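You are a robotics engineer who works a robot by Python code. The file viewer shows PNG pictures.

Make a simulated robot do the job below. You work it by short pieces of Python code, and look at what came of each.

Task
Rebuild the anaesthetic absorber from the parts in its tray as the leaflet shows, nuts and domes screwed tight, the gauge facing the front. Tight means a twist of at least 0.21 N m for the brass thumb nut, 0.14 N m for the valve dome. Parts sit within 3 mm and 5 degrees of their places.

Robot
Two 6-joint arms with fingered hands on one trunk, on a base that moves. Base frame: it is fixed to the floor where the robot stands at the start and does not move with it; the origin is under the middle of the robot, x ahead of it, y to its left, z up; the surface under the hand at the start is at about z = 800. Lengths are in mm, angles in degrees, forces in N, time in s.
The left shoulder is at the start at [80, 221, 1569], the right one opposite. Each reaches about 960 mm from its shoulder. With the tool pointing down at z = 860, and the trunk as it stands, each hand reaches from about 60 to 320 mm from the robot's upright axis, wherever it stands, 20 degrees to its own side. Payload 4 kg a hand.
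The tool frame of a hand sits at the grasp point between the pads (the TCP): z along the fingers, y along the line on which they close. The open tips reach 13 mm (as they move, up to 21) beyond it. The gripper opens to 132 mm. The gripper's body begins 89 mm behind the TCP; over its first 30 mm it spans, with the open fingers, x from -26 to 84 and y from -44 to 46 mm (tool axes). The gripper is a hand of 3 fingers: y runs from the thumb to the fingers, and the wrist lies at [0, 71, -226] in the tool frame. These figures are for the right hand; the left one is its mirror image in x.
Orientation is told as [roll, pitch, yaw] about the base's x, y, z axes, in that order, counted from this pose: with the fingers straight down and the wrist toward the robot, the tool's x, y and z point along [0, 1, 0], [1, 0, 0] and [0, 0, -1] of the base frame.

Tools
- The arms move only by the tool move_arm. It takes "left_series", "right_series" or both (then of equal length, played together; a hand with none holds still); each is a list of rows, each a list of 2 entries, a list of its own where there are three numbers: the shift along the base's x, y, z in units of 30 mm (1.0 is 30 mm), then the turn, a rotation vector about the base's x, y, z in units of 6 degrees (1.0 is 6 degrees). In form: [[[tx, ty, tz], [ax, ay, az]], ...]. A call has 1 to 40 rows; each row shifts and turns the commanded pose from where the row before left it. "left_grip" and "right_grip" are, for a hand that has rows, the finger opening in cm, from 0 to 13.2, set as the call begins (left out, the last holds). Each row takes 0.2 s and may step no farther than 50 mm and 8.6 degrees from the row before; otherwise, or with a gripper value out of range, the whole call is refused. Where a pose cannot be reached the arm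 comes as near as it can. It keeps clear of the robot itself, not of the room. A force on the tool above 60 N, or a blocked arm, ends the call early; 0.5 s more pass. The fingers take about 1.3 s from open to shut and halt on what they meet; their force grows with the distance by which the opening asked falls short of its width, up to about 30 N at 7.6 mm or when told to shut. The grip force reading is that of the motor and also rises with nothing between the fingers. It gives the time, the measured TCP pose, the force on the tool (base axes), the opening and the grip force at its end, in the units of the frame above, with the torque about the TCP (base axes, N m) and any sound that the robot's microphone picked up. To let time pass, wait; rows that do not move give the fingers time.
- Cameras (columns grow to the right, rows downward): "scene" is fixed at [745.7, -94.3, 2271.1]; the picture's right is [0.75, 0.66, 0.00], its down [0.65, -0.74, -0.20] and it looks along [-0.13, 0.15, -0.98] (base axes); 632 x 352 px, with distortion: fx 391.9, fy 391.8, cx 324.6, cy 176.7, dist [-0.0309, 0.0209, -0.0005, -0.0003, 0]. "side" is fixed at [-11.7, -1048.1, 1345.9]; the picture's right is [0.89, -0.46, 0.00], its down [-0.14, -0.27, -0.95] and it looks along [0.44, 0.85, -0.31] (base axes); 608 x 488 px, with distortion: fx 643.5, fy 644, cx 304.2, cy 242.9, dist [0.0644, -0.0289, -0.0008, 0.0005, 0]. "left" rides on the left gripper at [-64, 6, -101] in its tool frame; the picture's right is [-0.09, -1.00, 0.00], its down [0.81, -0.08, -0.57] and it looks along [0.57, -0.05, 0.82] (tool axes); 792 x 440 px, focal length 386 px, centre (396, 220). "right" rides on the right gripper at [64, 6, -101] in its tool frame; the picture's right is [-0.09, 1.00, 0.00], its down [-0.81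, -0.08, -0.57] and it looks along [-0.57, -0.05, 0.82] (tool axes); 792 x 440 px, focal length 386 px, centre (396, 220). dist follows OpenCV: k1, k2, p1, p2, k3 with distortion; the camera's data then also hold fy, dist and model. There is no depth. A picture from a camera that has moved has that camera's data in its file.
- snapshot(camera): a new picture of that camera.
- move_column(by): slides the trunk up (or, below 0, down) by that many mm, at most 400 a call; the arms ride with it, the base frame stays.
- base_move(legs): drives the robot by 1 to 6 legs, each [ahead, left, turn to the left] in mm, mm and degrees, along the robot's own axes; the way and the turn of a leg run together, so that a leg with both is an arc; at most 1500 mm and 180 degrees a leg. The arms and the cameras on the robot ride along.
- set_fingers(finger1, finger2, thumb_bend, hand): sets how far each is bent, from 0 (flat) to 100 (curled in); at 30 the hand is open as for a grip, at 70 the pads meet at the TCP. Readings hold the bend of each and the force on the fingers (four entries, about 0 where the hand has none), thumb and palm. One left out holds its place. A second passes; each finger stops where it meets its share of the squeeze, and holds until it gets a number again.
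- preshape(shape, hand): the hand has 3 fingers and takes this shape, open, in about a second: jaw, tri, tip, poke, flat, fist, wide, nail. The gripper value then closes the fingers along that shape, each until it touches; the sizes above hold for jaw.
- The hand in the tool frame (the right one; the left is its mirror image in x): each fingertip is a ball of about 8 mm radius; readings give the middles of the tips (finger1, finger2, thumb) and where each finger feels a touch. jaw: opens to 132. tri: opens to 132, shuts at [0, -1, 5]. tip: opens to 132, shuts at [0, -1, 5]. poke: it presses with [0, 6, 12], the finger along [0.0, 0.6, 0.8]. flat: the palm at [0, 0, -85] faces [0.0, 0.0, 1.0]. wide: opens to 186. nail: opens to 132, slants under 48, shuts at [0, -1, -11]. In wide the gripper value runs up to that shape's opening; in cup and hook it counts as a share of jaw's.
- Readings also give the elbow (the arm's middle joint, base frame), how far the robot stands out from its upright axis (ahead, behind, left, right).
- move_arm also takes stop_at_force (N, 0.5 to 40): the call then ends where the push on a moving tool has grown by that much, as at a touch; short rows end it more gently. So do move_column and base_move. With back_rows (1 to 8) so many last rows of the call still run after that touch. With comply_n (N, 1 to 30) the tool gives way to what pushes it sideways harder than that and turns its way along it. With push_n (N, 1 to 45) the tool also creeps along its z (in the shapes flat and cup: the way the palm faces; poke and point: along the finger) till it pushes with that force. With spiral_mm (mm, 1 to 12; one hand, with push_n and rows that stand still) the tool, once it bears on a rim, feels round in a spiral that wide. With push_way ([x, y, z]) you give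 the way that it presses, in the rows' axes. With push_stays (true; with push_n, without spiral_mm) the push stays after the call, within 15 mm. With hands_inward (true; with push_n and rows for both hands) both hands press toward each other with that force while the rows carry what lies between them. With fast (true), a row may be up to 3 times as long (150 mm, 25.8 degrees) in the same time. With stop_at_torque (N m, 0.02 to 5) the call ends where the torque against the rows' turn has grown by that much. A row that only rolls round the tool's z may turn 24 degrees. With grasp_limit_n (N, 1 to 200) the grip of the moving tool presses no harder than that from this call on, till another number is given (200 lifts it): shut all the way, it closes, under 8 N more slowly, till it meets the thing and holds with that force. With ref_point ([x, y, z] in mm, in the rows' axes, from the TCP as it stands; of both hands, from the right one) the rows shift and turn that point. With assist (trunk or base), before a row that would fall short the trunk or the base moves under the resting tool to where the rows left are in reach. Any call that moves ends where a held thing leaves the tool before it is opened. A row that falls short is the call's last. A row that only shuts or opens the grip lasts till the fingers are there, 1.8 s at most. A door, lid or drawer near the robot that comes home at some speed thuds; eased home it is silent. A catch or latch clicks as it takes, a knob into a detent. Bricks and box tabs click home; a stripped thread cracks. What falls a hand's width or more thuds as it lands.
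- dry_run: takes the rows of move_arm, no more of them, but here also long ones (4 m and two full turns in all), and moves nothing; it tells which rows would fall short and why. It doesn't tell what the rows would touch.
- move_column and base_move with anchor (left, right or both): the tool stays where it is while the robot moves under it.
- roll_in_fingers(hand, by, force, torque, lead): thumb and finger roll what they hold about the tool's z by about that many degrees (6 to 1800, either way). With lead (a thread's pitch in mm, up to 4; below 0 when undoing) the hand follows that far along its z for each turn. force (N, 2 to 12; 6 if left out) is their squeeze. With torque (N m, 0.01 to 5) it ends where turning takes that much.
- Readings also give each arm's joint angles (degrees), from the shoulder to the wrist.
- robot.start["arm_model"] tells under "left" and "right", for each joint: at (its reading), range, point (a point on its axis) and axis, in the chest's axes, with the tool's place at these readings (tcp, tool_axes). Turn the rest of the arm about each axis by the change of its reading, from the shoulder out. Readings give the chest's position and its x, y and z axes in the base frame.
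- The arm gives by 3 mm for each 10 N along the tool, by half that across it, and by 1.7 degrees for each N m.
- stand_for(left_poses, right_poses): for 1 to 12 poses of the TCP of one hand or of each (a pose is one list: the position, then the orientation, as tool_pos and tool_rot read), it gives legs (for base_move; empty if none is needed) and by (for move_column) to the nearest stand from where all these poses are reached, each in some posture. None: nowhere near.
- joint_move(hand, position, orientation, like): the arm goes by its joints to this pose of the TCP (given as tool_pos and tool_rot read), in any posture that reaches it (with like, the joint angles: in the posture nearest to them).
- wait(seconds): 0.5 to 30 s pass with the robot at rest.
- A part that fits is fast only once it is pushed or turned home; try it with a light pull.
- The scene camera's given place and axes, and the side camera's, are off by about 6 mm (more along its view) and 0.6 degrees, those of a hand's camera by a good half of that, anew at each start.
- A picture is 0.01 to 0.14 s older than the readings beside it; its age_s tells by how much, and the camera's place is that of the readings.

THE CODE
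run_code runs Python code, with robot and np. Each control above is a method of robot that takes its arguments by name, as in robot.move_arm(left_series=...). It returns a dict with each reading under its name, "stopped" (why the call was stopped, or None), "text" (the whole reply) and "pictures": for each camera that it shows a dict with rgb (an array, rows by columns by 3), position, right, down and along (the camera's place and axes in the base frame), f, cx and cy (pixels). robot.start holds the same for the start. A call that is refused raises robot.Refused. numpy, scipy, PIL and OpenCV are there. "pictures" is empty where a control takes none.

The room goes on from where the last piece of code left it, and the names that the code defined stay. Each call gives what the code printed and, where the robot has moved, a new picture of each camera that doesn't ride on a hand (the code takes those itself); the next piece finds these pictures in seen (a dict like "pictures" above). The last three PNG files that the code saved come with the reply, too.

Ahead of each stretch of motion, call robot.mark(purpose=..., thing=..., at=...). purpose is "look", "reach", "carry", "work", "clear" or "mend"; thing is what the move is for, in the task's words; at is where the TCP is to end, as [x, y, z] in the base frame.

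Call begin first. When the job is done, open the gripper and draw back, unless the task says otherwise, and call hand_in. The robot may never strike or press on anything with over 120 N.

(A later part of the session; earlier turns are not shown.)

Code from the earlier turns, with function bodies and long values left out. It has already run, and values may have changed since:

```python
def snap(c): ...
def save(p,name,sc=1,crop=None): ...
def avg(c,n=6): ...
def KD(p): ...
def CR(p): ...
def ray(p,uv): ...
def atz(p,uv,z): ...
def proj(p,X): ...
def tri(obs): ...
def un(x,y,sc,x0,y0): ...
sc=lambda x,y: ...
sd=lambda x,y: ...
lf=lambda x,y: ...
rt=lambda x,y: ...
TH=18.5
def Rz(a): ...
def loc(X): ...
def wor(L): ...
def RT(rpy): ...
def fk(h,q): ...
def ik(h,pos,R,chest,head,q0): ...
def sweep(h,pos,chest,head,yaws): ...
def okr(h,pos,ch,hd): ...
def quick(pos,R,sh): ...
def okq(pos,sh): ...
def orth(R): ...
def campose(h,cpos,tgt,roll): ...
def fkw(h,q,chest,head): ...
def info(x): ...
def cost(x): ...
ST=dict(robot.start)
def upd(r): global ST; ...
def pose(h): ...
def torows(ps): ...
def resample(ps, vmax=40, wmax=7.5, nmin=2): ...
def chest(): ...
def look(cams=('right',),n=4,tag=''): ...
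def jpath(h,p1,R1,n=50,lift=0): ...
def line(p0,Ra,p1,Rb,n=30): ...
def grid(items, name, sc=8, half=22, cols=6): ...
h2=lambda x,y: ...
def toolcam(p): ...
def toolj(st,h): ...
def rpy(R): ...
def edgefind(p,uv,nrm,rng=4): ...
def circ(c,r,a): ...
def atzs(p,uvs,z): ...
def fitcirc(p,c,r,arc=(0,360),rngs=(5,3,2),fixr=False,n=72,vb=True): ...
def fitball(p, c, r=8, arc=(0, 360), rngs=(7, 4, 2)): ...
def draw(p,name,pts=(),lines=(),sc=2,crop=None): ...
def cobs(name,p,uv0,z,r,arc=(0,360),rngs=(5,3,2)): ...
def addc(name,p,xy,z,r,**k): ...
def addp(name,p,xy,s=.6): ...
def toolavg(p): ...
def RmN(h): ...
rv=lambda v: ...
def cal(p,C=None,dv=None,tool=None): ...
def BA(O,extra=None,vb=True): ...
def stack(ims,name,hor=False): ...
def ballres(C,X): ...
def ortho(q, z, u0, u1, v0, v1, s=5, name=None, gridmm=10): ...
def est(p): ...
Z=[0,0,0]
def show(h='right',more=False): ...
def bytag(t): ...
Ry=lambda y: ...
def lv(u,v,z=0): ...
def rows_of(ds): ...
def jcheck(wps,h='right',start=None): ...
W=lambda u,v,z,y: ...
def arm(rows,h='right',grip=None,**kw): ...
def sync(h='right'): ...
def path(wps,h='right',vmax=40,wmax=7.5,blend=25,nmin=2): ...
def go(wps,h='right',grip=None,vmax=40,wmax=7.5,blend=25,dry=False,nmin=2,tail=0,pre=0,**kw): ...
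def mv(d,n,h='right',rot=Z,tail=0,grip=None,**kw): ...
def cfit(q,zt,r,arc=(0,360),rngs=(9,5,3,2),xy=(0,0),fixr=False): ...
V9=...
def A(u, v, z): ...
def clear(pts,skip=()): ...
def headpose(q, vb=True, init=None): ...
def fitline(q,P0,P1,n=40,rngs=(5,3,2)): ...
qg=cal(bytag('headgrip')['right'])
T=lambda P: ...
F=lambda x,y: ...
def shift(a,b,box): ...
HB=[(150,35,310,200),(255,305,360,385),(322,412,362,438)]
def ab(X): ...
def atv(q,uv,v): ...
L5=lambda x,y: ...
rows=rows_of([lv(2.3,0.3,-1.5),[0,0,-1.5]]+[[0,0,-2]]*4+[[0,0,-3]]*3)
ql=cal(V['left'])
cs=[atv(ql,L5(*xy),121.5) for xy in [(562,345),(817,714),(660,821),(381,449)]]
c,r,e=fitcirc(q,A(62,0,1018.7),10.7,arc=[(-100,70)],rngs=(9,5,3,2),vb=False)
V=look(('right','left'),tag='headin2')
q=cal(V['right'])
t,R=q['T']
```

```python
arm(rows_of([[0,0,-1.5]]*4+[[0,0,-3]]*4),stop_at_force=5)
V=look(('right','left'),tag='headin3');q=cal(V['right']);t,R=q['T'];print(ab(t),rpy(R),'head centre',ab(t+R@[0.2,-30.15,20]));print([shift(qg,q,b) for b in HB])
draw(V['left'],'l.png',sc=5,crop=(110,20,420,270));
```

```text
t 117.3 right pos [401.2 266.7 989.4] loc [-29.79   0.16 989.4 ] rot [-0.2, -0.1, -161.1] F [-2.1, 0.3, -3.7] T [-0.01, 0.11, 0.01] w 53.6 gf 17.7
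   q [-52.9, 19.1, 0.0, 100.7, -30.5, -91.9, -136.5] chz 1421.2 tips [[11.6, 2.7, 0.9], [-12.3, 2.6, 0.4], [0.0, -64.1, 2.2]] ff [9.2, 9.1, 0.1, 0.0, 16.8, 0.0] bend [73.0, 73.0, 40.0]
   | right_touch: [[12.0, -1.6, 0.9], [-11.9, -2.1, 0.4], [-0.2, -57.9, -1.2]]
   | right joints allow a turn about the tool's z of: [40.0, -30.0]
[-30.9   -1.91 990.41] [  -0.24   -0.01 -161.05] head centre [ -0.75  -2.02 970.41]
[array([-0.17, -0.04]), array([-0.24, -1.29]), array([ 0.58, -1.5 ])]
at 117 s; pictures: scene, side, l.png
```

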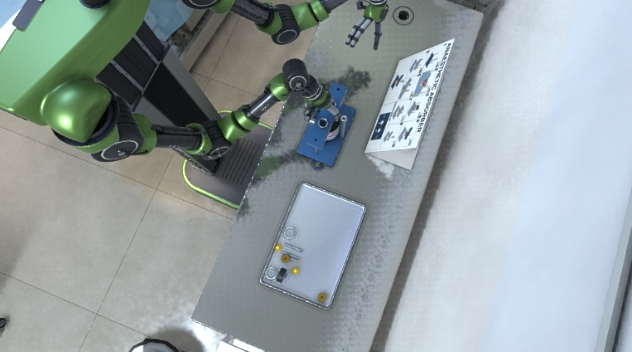

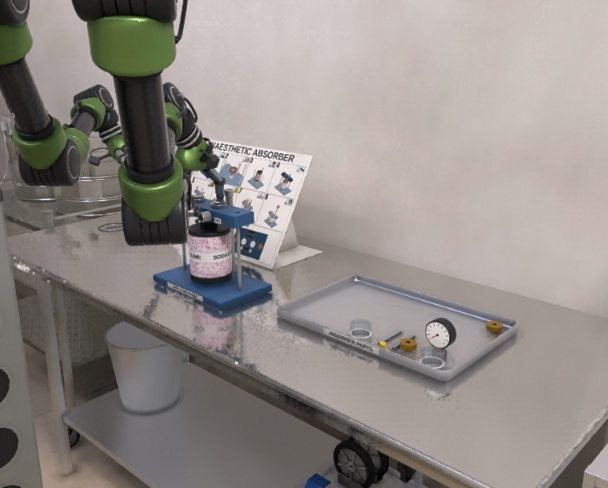

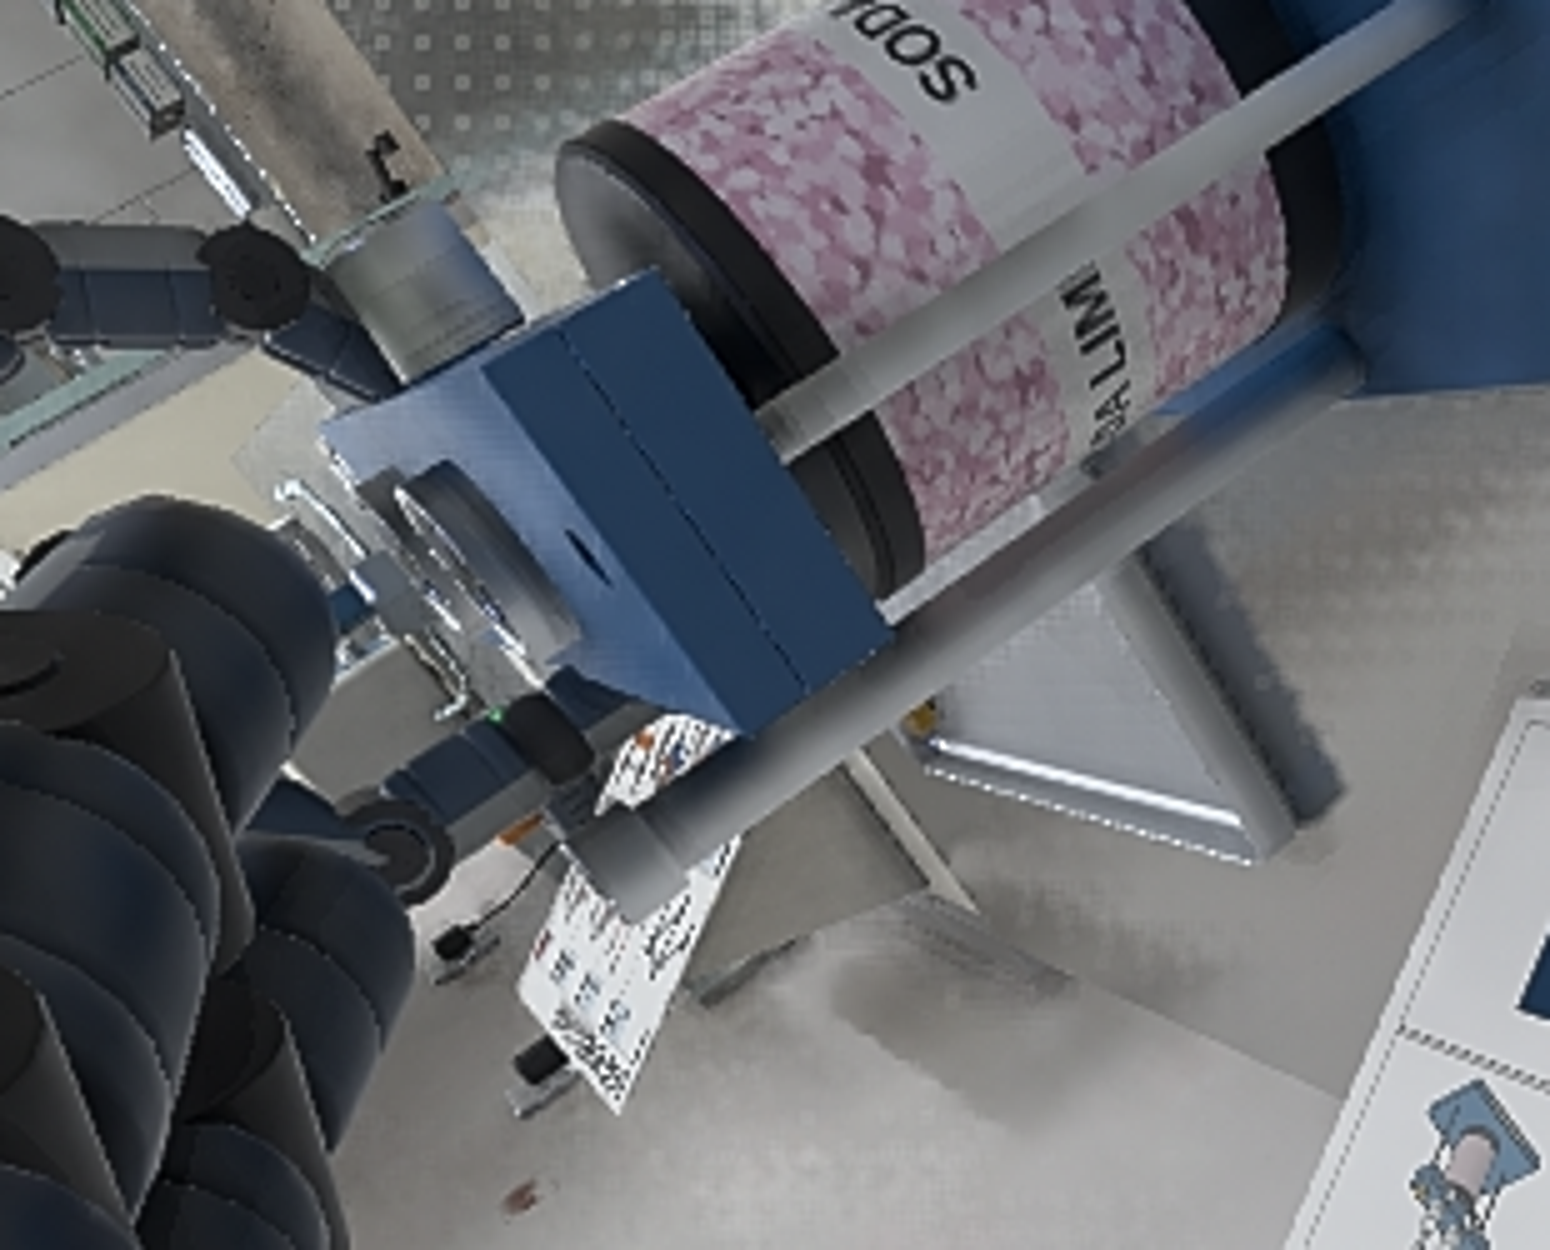

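```python
arm(rows_of([lv(-0.4,0.6,-3)]+[[0,0,-3]]*6+[[0,0,-1.5]]*5),stop_at_force=10)
V=look(('right','left','side'),tag='headin4');q=cal(V['right']);t,R=q['T'];print(ab(t),rpy(R),'head centre',ab(t+R@[0.2,-30.15,20]));print([shift(qg,q,b) for b in HB])
draw(V['left'],'l.png',sc=5,crop=(110,20,420,270));save(V['side'],'s.png',8,(140,160,290,310))
```

```text
t 118.5 right pos [400.3 266.3 988.8] loc [-30.77   0.07 988.8 ] rot [-0.2, 0.4, -161.3] F [-1.7, -1.8, -0.7] T [-0.01, 0.06, -0.03] w 53.6 gf 18.2
   q [-53.1, 18.9, 0.0, 100.7, -30.9, -91.7, -136.2] chz 1421.3 tips [[12.2, 3.0, -0.1], [-12.1, 2.4, -0.4], [-0.1, -64.9, 2.4]] ff [9.6, 9.5, 0.0, 0.1, 16.8, 0.1] bend [73.0, 73.0, 40.0]
   | right_touch: [[12.8, -2.1, 0.2], [-12.4, -2.7, 1.1], [-0.5, -59.3, -2.7]]
   | right joints allow a turn about the tool's z of: [40.0, -30.0]
   | stopped in row 4 (right hand): the force on the tool changed by as much as was asked; the commanded pose now lies on the row's line, as far along as the tool got
[-30.62  -1.76 989.45] [  -0.17    0.44 -161.27] head centre [ -0.31  -2.02 969.69]
[array([-4.8 ,  0.56]), array([-1.96,  0.44]), array([-0.38, -0.03])]
at 119 s; pictures: scene, side, l.png, s.png
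```

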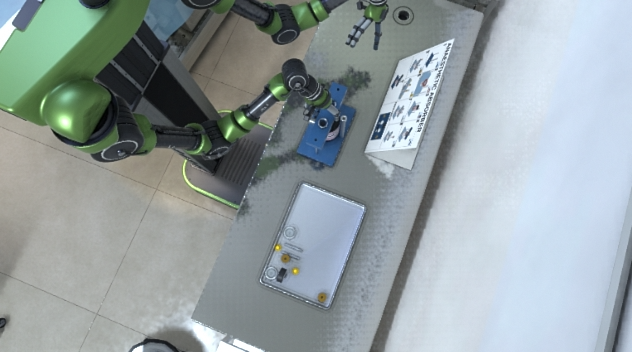

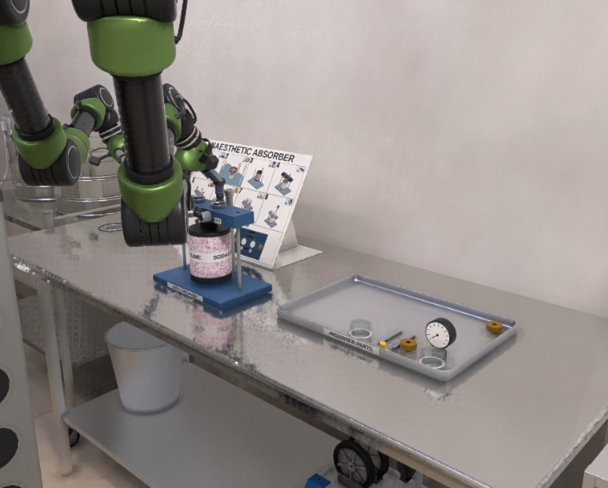

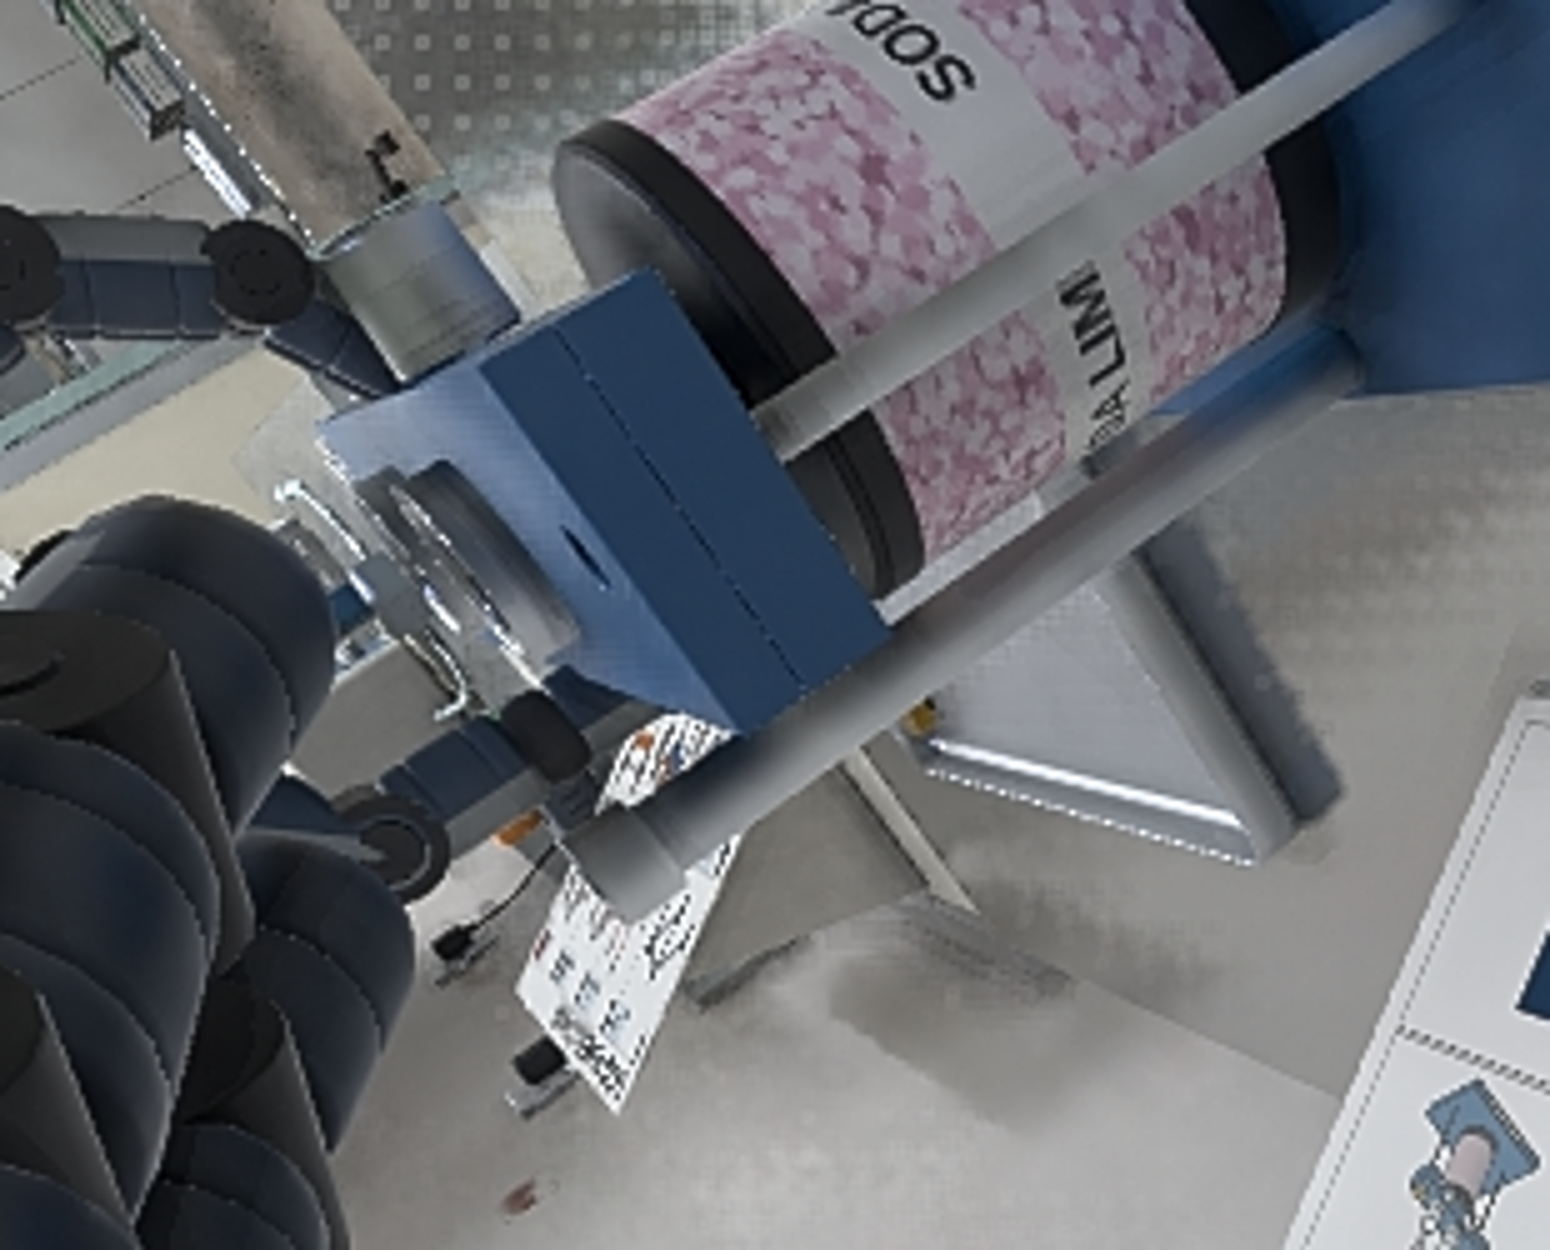

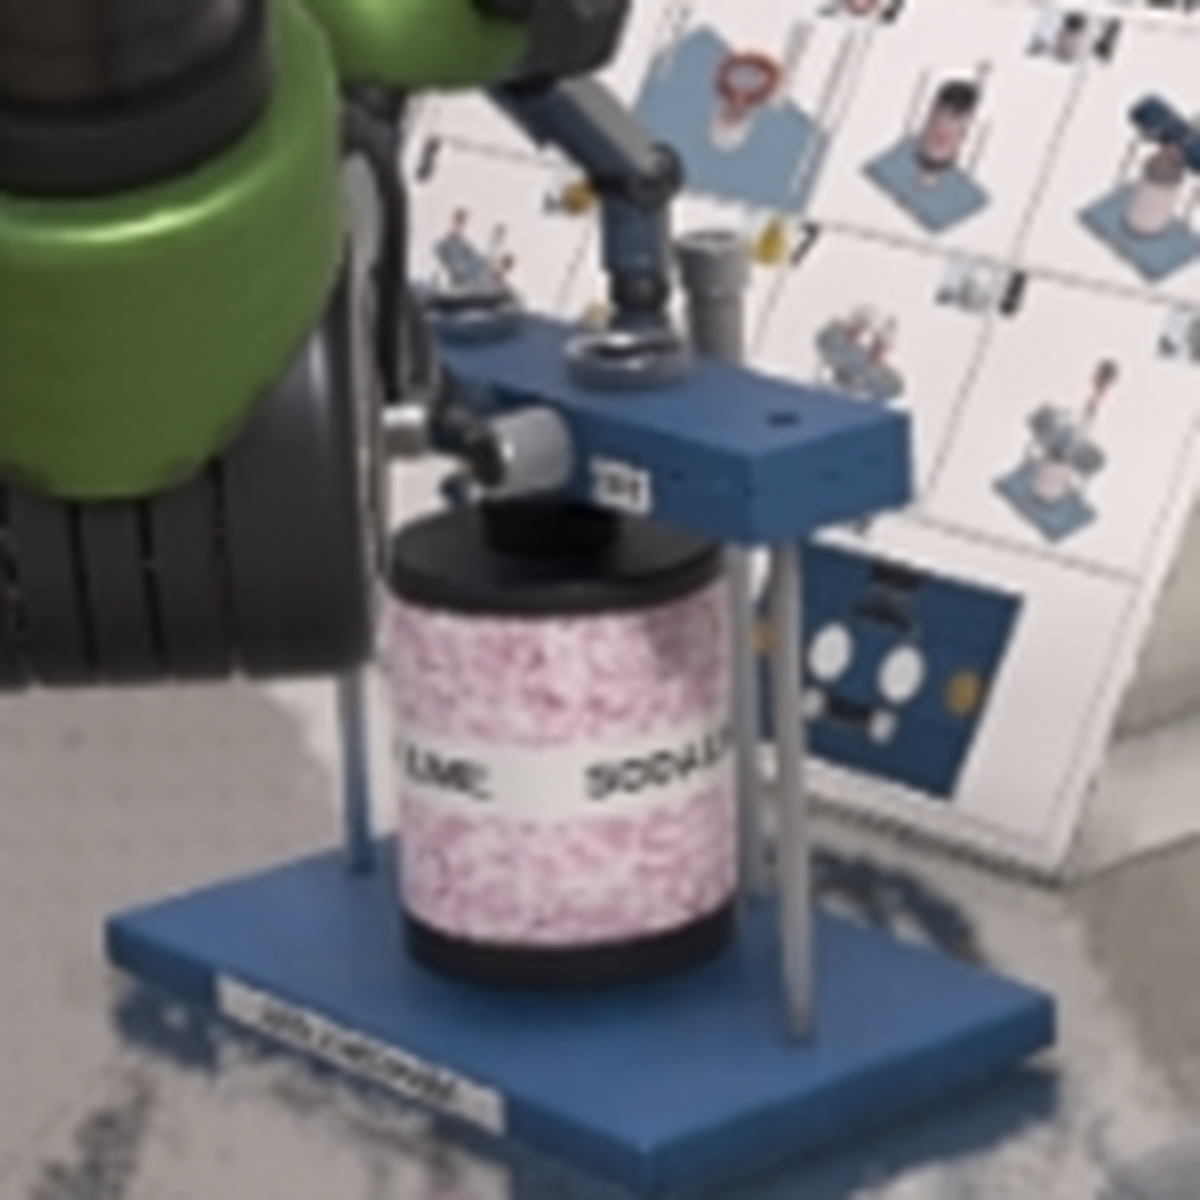

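```python
ql=cal(V['left'])
for vv in (118,120):
    cs=[atv(ql,L5(*xy),vv) for xy in [(652,266),(891,630),(744,739),(479,370)]];print(cs,np.mean(cs,0))
print('rod',[atv(ql,L5(*xy),100) for xy in [(752,412),(786,462),(900,322),(935,370)]])
print('hole',atv(ql,L5(586,558),100))
for z in (1018.7,):
    c,r,e=fitcirc(q,A(62,0,z),10.7,arc=[(-100,70)],rngs=(6,4,3,2),vb=False,fixr=True);print(ab(c),r)
draw(q,'r.png',[e]);draw(V9['left'],'l.png',sc=12,crop=(220,70,300,135));
```

```text
[array([-27.73, 118.  , 969.55]), array([ 27.1 , 118.  , 970.74]), array([ 27.58, 118.  , 996.66]), array([-27.8 , 118.  , 995.26])] [ -0.21 118.   983.05]
[array([-27.79, 120.  , 970.05]), array([ 26.65, 120.  , 971.23]), array([ 27.12, 120.  , 996.97]), array([-27.86, 120.  , 995.58])] [ -0.47 120.   983.45]
rod [array([ -4.9 , 100.  , 965.02]), array([  3.15, 100.  , 965.05]), array([ -4.24, 100.  , 938.87]), array([  3.93, 100.  , 938.21])]
hole [ -0.78 100.   996.24]
[  62.46    0.9  1018.7 ] 10.7
at 119 s; pictures: r.png, l.png
```

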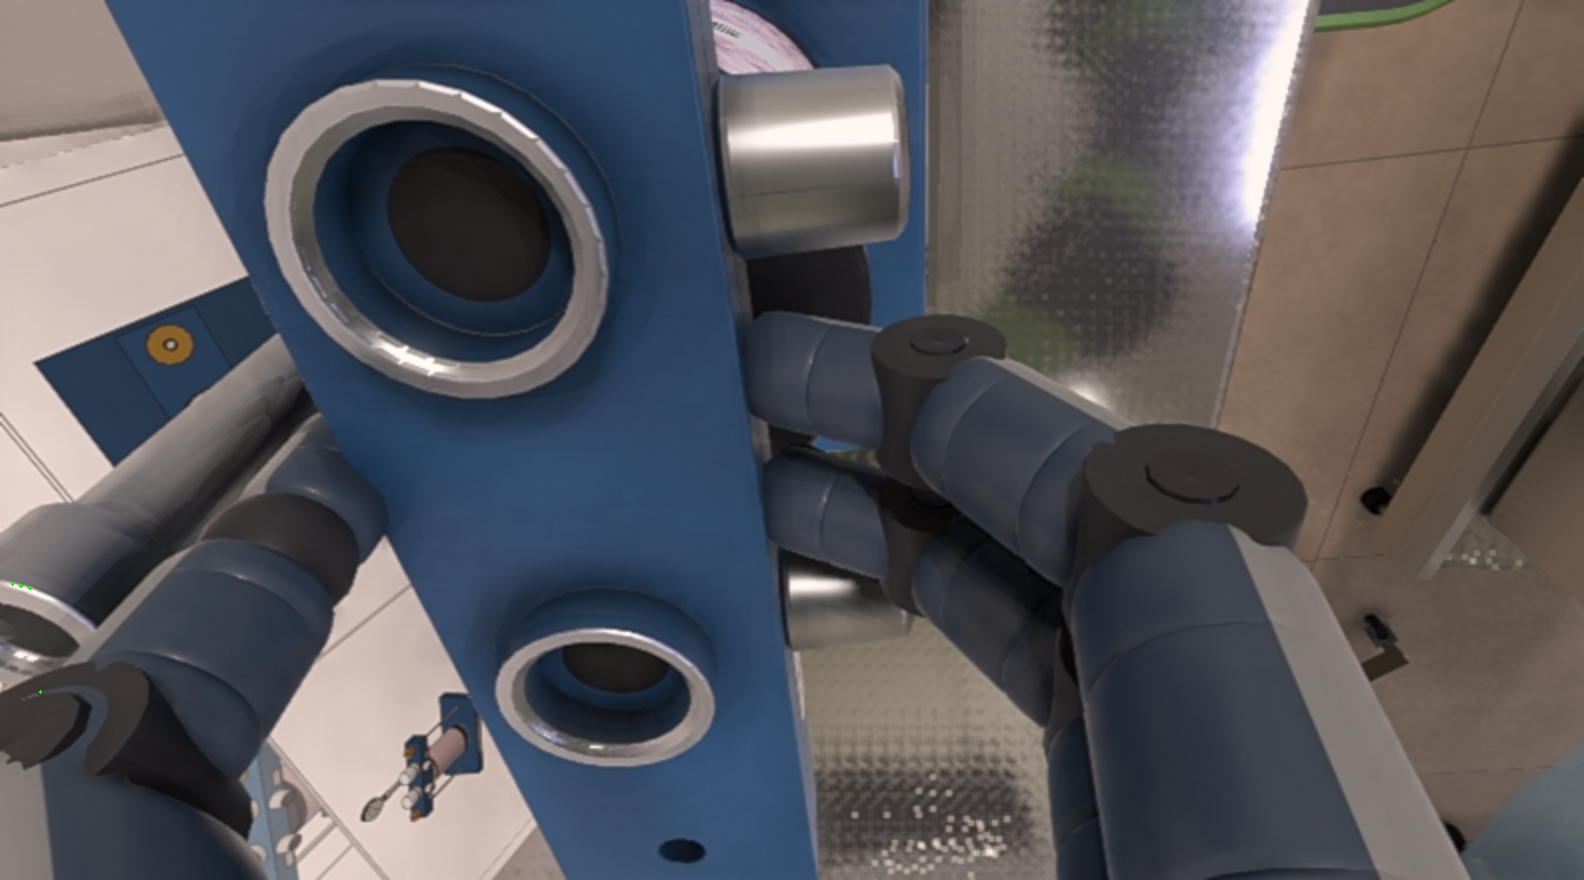

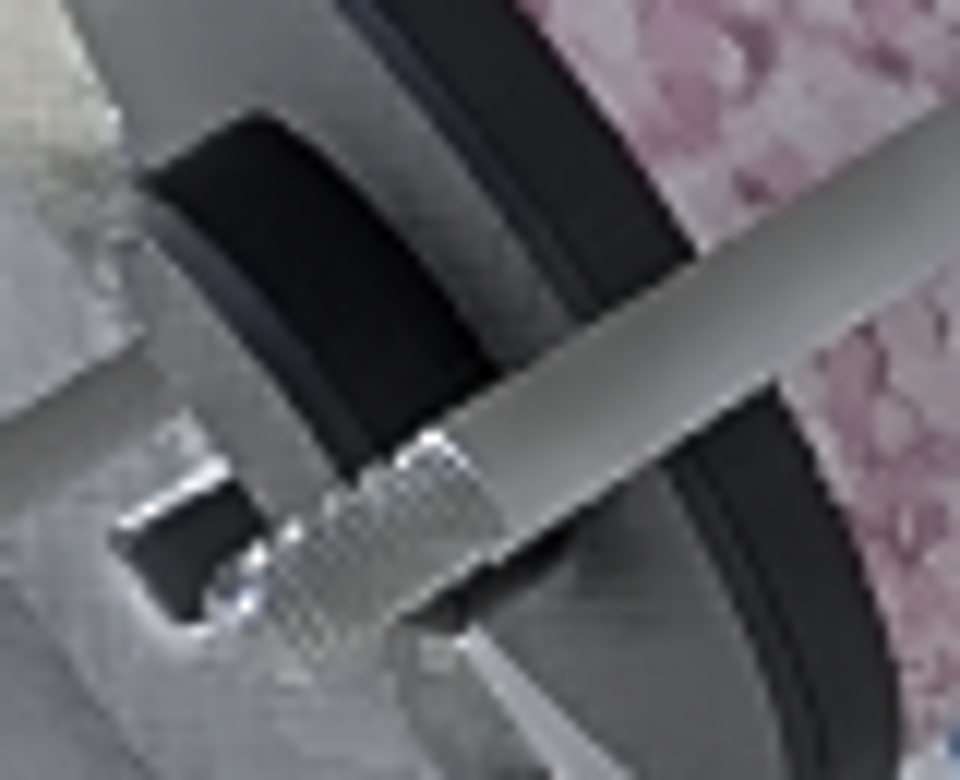

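```python
robot.mark(purpose='mend',thing='head',at=A(-30,0,965).round().tolist())
arm(rows_of([[0,0,2],lv(-0.2,0.9,1),Z,Z,Z]))
V=look(('right','left'),tag='headin5');q=cal(V['right']);t,R=q['T'];print(ab(t),rpy(R),'head centre',ab(t+R@[0.2,-30.15,20]));print([shift(qg,q,b) for b in HB])
print('F local',Rz(TH).T@np.array(ST['right_mean force']))
draw(V['left'],'l.png',sc=5,crop=(110,20,420,270));
```

```text
t 119.6 right pos [401.5 268.5 990. ] loc [-28.93   1.77 990.  ] rot [-0.2, 0.1, -161.2] F [-1.1, -0.8, -6.5] T [-0.11, 0.2, -0.02] w 53.6 gf 16.9
   q [-53.1, 19.3, 0.0, 100.5, -30.6, -92.0, -136.3] chz 1421.3 tips [[12.1, 2.7, 0.5], [-11.7, 3.3, 1.8], [-0.1, -64.9, 2.4]] ff [9.1, 8.8, 0.0, 0.1, 15.6, 0.1] bend [73.0, 73.0, 40.0]
   | right_mean force: [-1.84, -1.44, -6.57]
   | right_touch: [[11.4, -2.5, 0.8], [-12.0, -2.5, 1.3], [0.2, -58.1, -1.2]]
   | right joints allow a turn about the tool's z of: [40.0, -30.0]
[-30.61   0.06 990.33] [  -0.25    0.15 -161.13] head centre [ -0.41  -0.1  970.4 ]
[array([-1.34, -0.06]), array([-0.65, -1.49]), array([-0.07, -1.92])]
F local [-2.2  -0.78 -6.57]
at 120 s; pictures: scene, side, l.png
```

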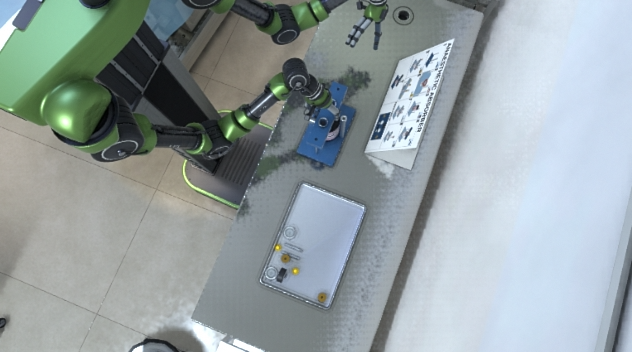

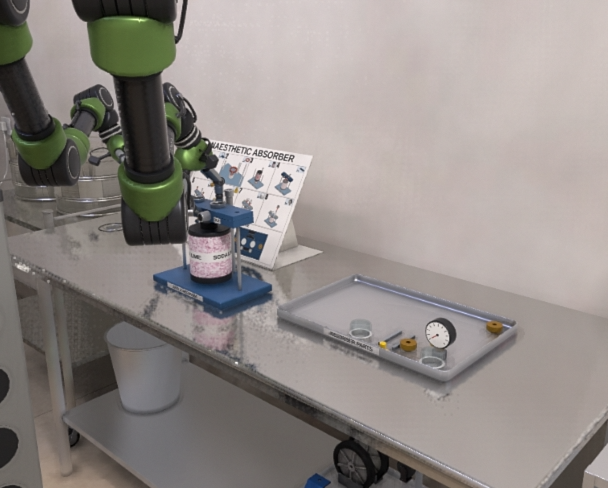

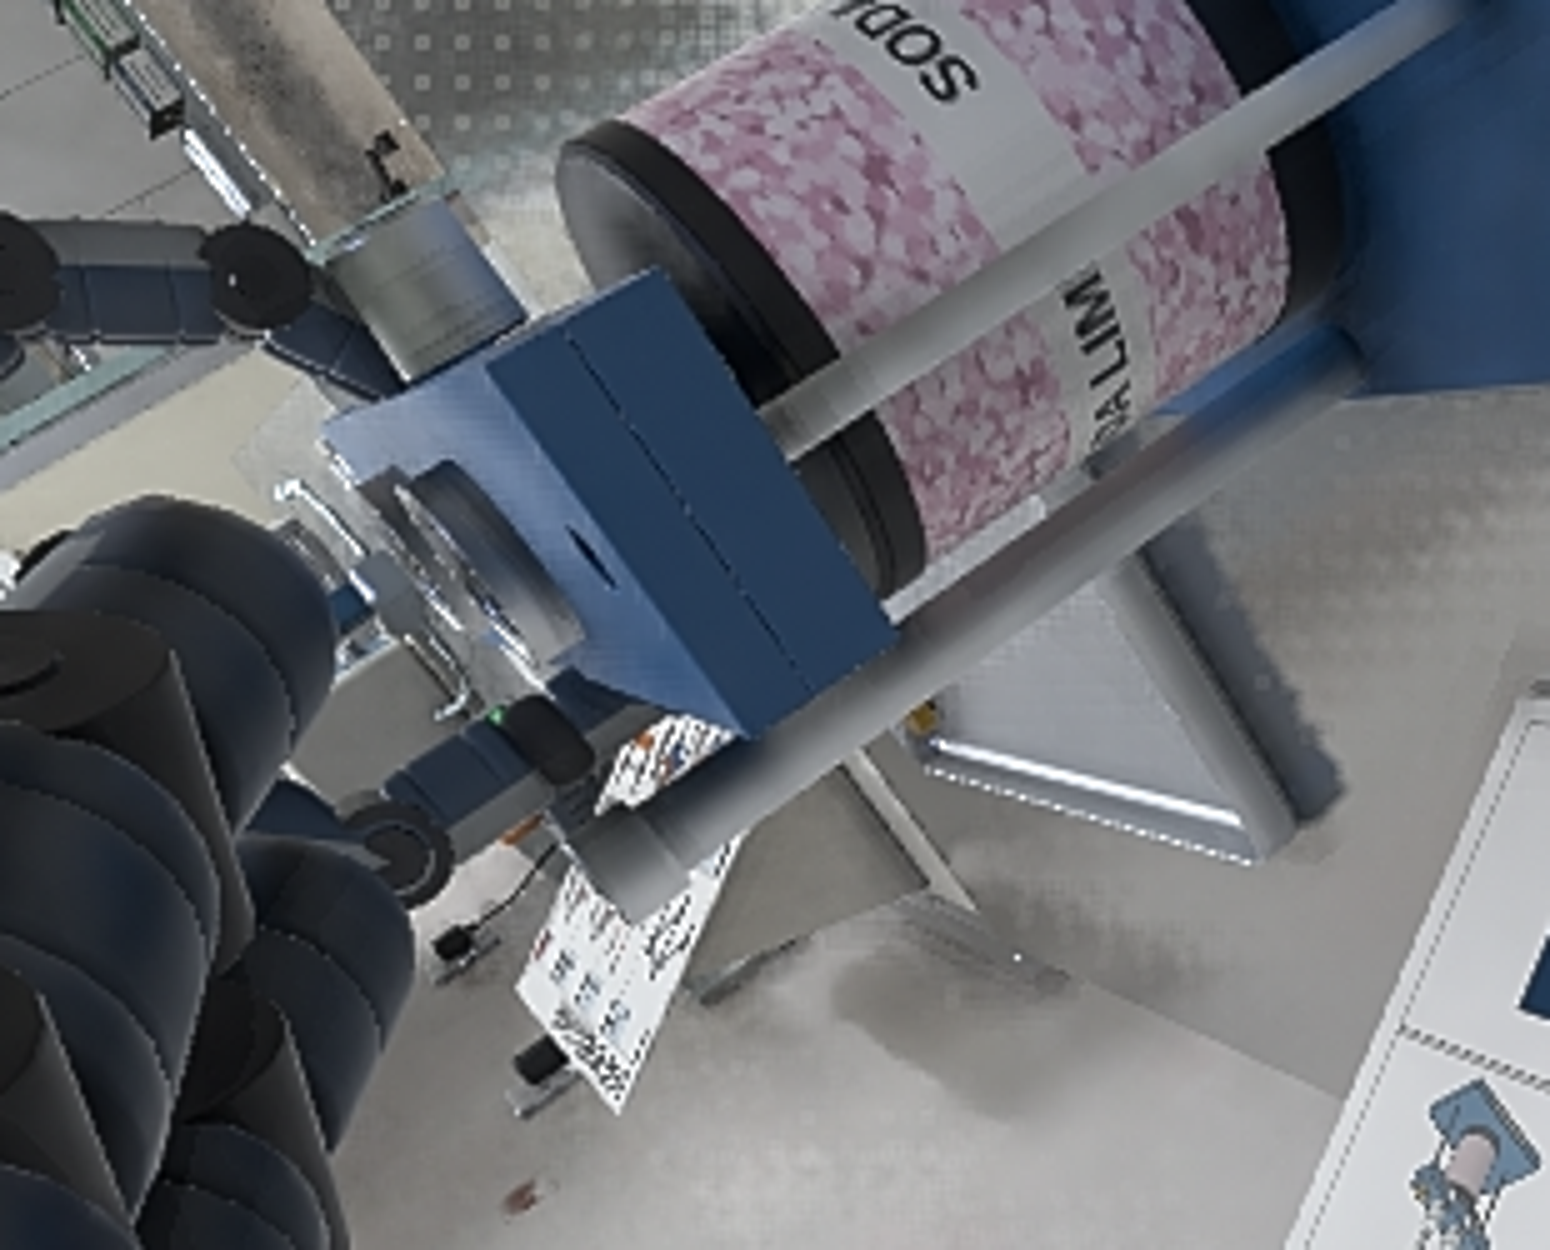

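```python
arm(rows_of([lv(-0.9,-0.2,0.5),Z,Z,Z]));print('F local',Rz(TH).T@np.array(ST['right_mean force']))
arm(rows_of([[0,0,-1.5]]*2+[[0,0,-3]]*7+[[0,0,-1.5]]*4),stop_at_force=8)
V=look(('right','left','side'),tag='headin6');q=cal(V['right']);t,R=q['T'];print(ab(t),rpy(R),'head centre',ab(t+R@[0.2,-30.15,20]));print([shift(qg,q,b) for b in HB])
draw(V['left'],'l.png',sc=5,crop=(110,20,420,270));
```

```text
t 120.5 right pos [399.7 269.1 992.1] loc [-30.45   2.91 992.1 ] rot [-0.2, 0.2, -161.2] F [-0.5, 0.1, -6.0] T [-0.08, 0.14, 0.01] w 53.6 gf 16.7
   q [-53.2, 19.3, 0.0, 100.7, -30.8, -92.1, -136.3] chz 1421.3 tips [[12.1, 2.7, 0.5], [-11.7, 3.3, 1.8], [-0.1, -64.9, 2.4]] ff [8.3, 8.4, 0.0, 0.0, 16.9, 0.1] bend [73.0, 73.0, 40.0]
   | right_mean force: [0.03, -0.53, -6.07]
   | right_touch: [[12.3, -3.6, 0.8], [-12.4, -3.1, -0.4], [0.7, -58.6, -0.8]]
   | right joints allow a turn about the tool's z of: [40.0, -30.0]
F local [-0.14 -0.51 -6.07]
t 122.0 right pos [398.8 268.4 989.1] loc [-31.53   2.53 989.1 ] rot [-0.2, 0.3, -161.3] F [-0.8, 0.9, -4.1] T [-0.05, 0.13, 0.02] w 53.6 gf 17.2
   q [-53.3, 19.0, 0.0, 100.7, -31.0, -91.8, -136.1] chz 1421.2 tips [[11.8, 1.6, -0.3], [-12.1, 1.6, 0.8], [-0.1, -64.9, 2.4]] ff [8.8, 8.7, 0.1, 0.0, 17.1, 0.0] bend [74.0, 74.0, 40.0]
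   | right_touch: [[11.6, -3.1, -0.9], [-12.2, -3.4, -0.5], [-0.2, -59.1, -2.2]]
   | right joints allow a turn about the tool's z of: [40.0, -30.0]
   | stopped in row 5 (right hand): the force on the tool changed by as much as was asked; the commanded pose now lies on the row's line, as far along as the tool got
[-32.18   1.11 989.5 ] [  -0.17    0.35 -161.19] head centre [ -1.91   0.89 969.68]
[array([-6.21,  1.07]), array([-3.34,  0.36]), array([-1.9 , -0.15])]
at 122 s; pictures: scene, side, l.png
```

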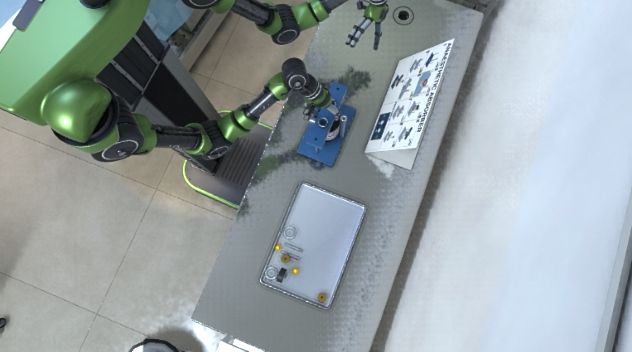

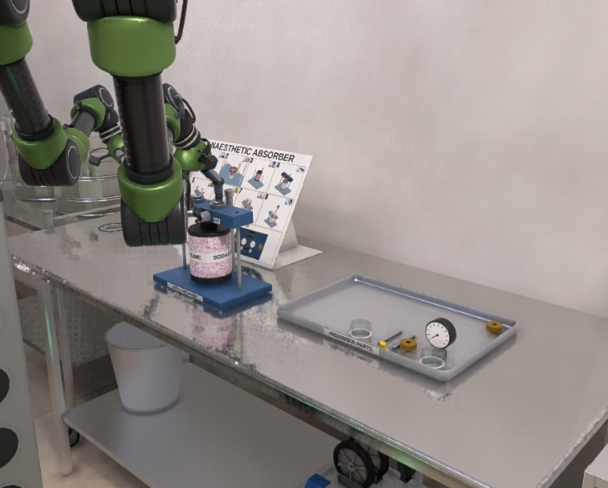

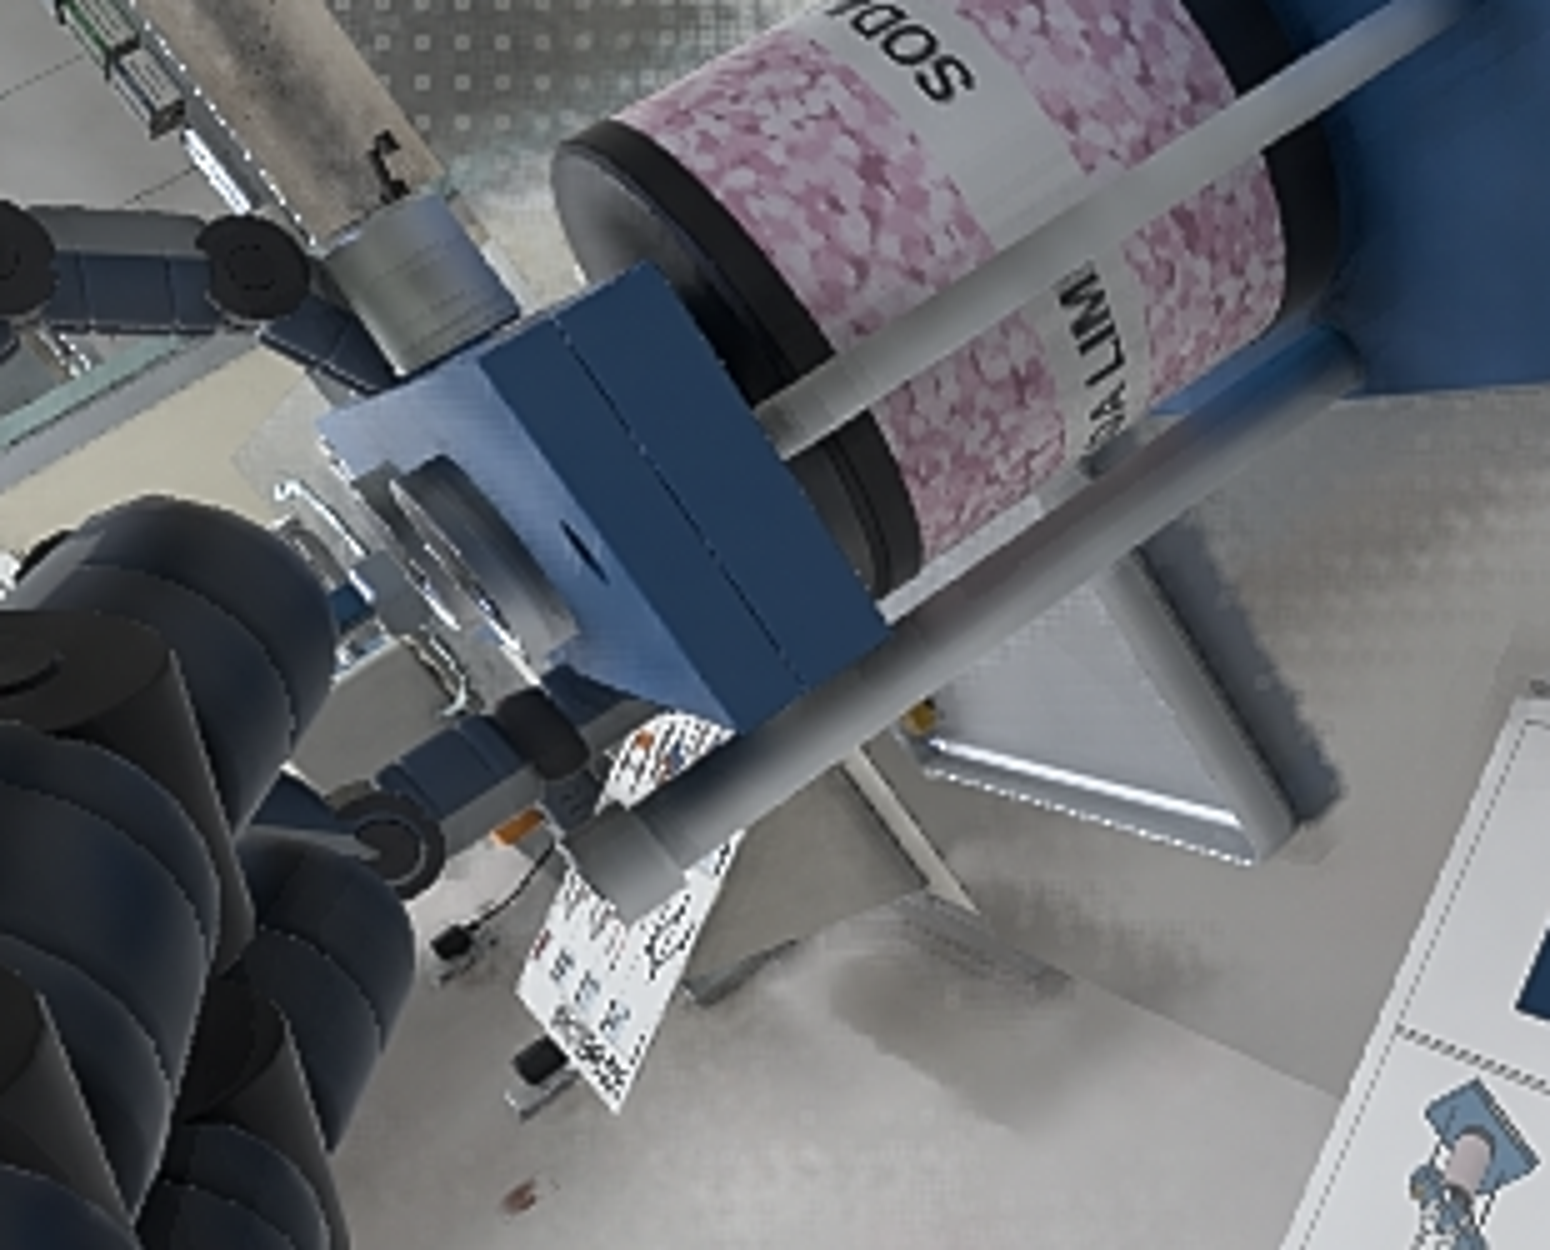

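```python
V=look(['left','right','side','scene'],tag='h_stuck2')
show()
draw(V['left'],'l.png',sc=5,crop=(110,20,420,270))
save(V['right'],'r.png',sc=2)
save(V['side'],'s.png',sc=2)
```

```text
t 122.0 right pos [398.8 268.4 989.1] loc [-31.53   2.53 989.1 ] rot [-0.2, 0.3, -161.3] F [-0.8, 0.9, -4.1] T [-0.05, 0.13, 0.02] w 53.6 gf 17.2
   q [-53.3, 19.0, 0.0, 100.7, -31.0, -91.8, -136.1] chz 1421.2 tips [[11.8, 1.6, -0.3], [-12.1, 1.6, 0.8], [-0.1, -64.9, 2.4]] ff [8.8, 8.7, 0.1, 0.0, 17.1, 0.0] bend [74.0, 74.0, 40.0]
   | right_touch: [[11.6, -3.1, -0.9], [-12.2, -3.4, -0.5], [-0.2, -59.1, -2.2]]
   | right joints allow a turn about the tool's z of: [40.0, -30.0]
   | stopped in row 5 (right hand): the force on the tool changed by as much as was asked; the commanded pose now lies on the row's line, as far along as the tool got
at 122 s; pictures: l.png, r.png, s.png
```

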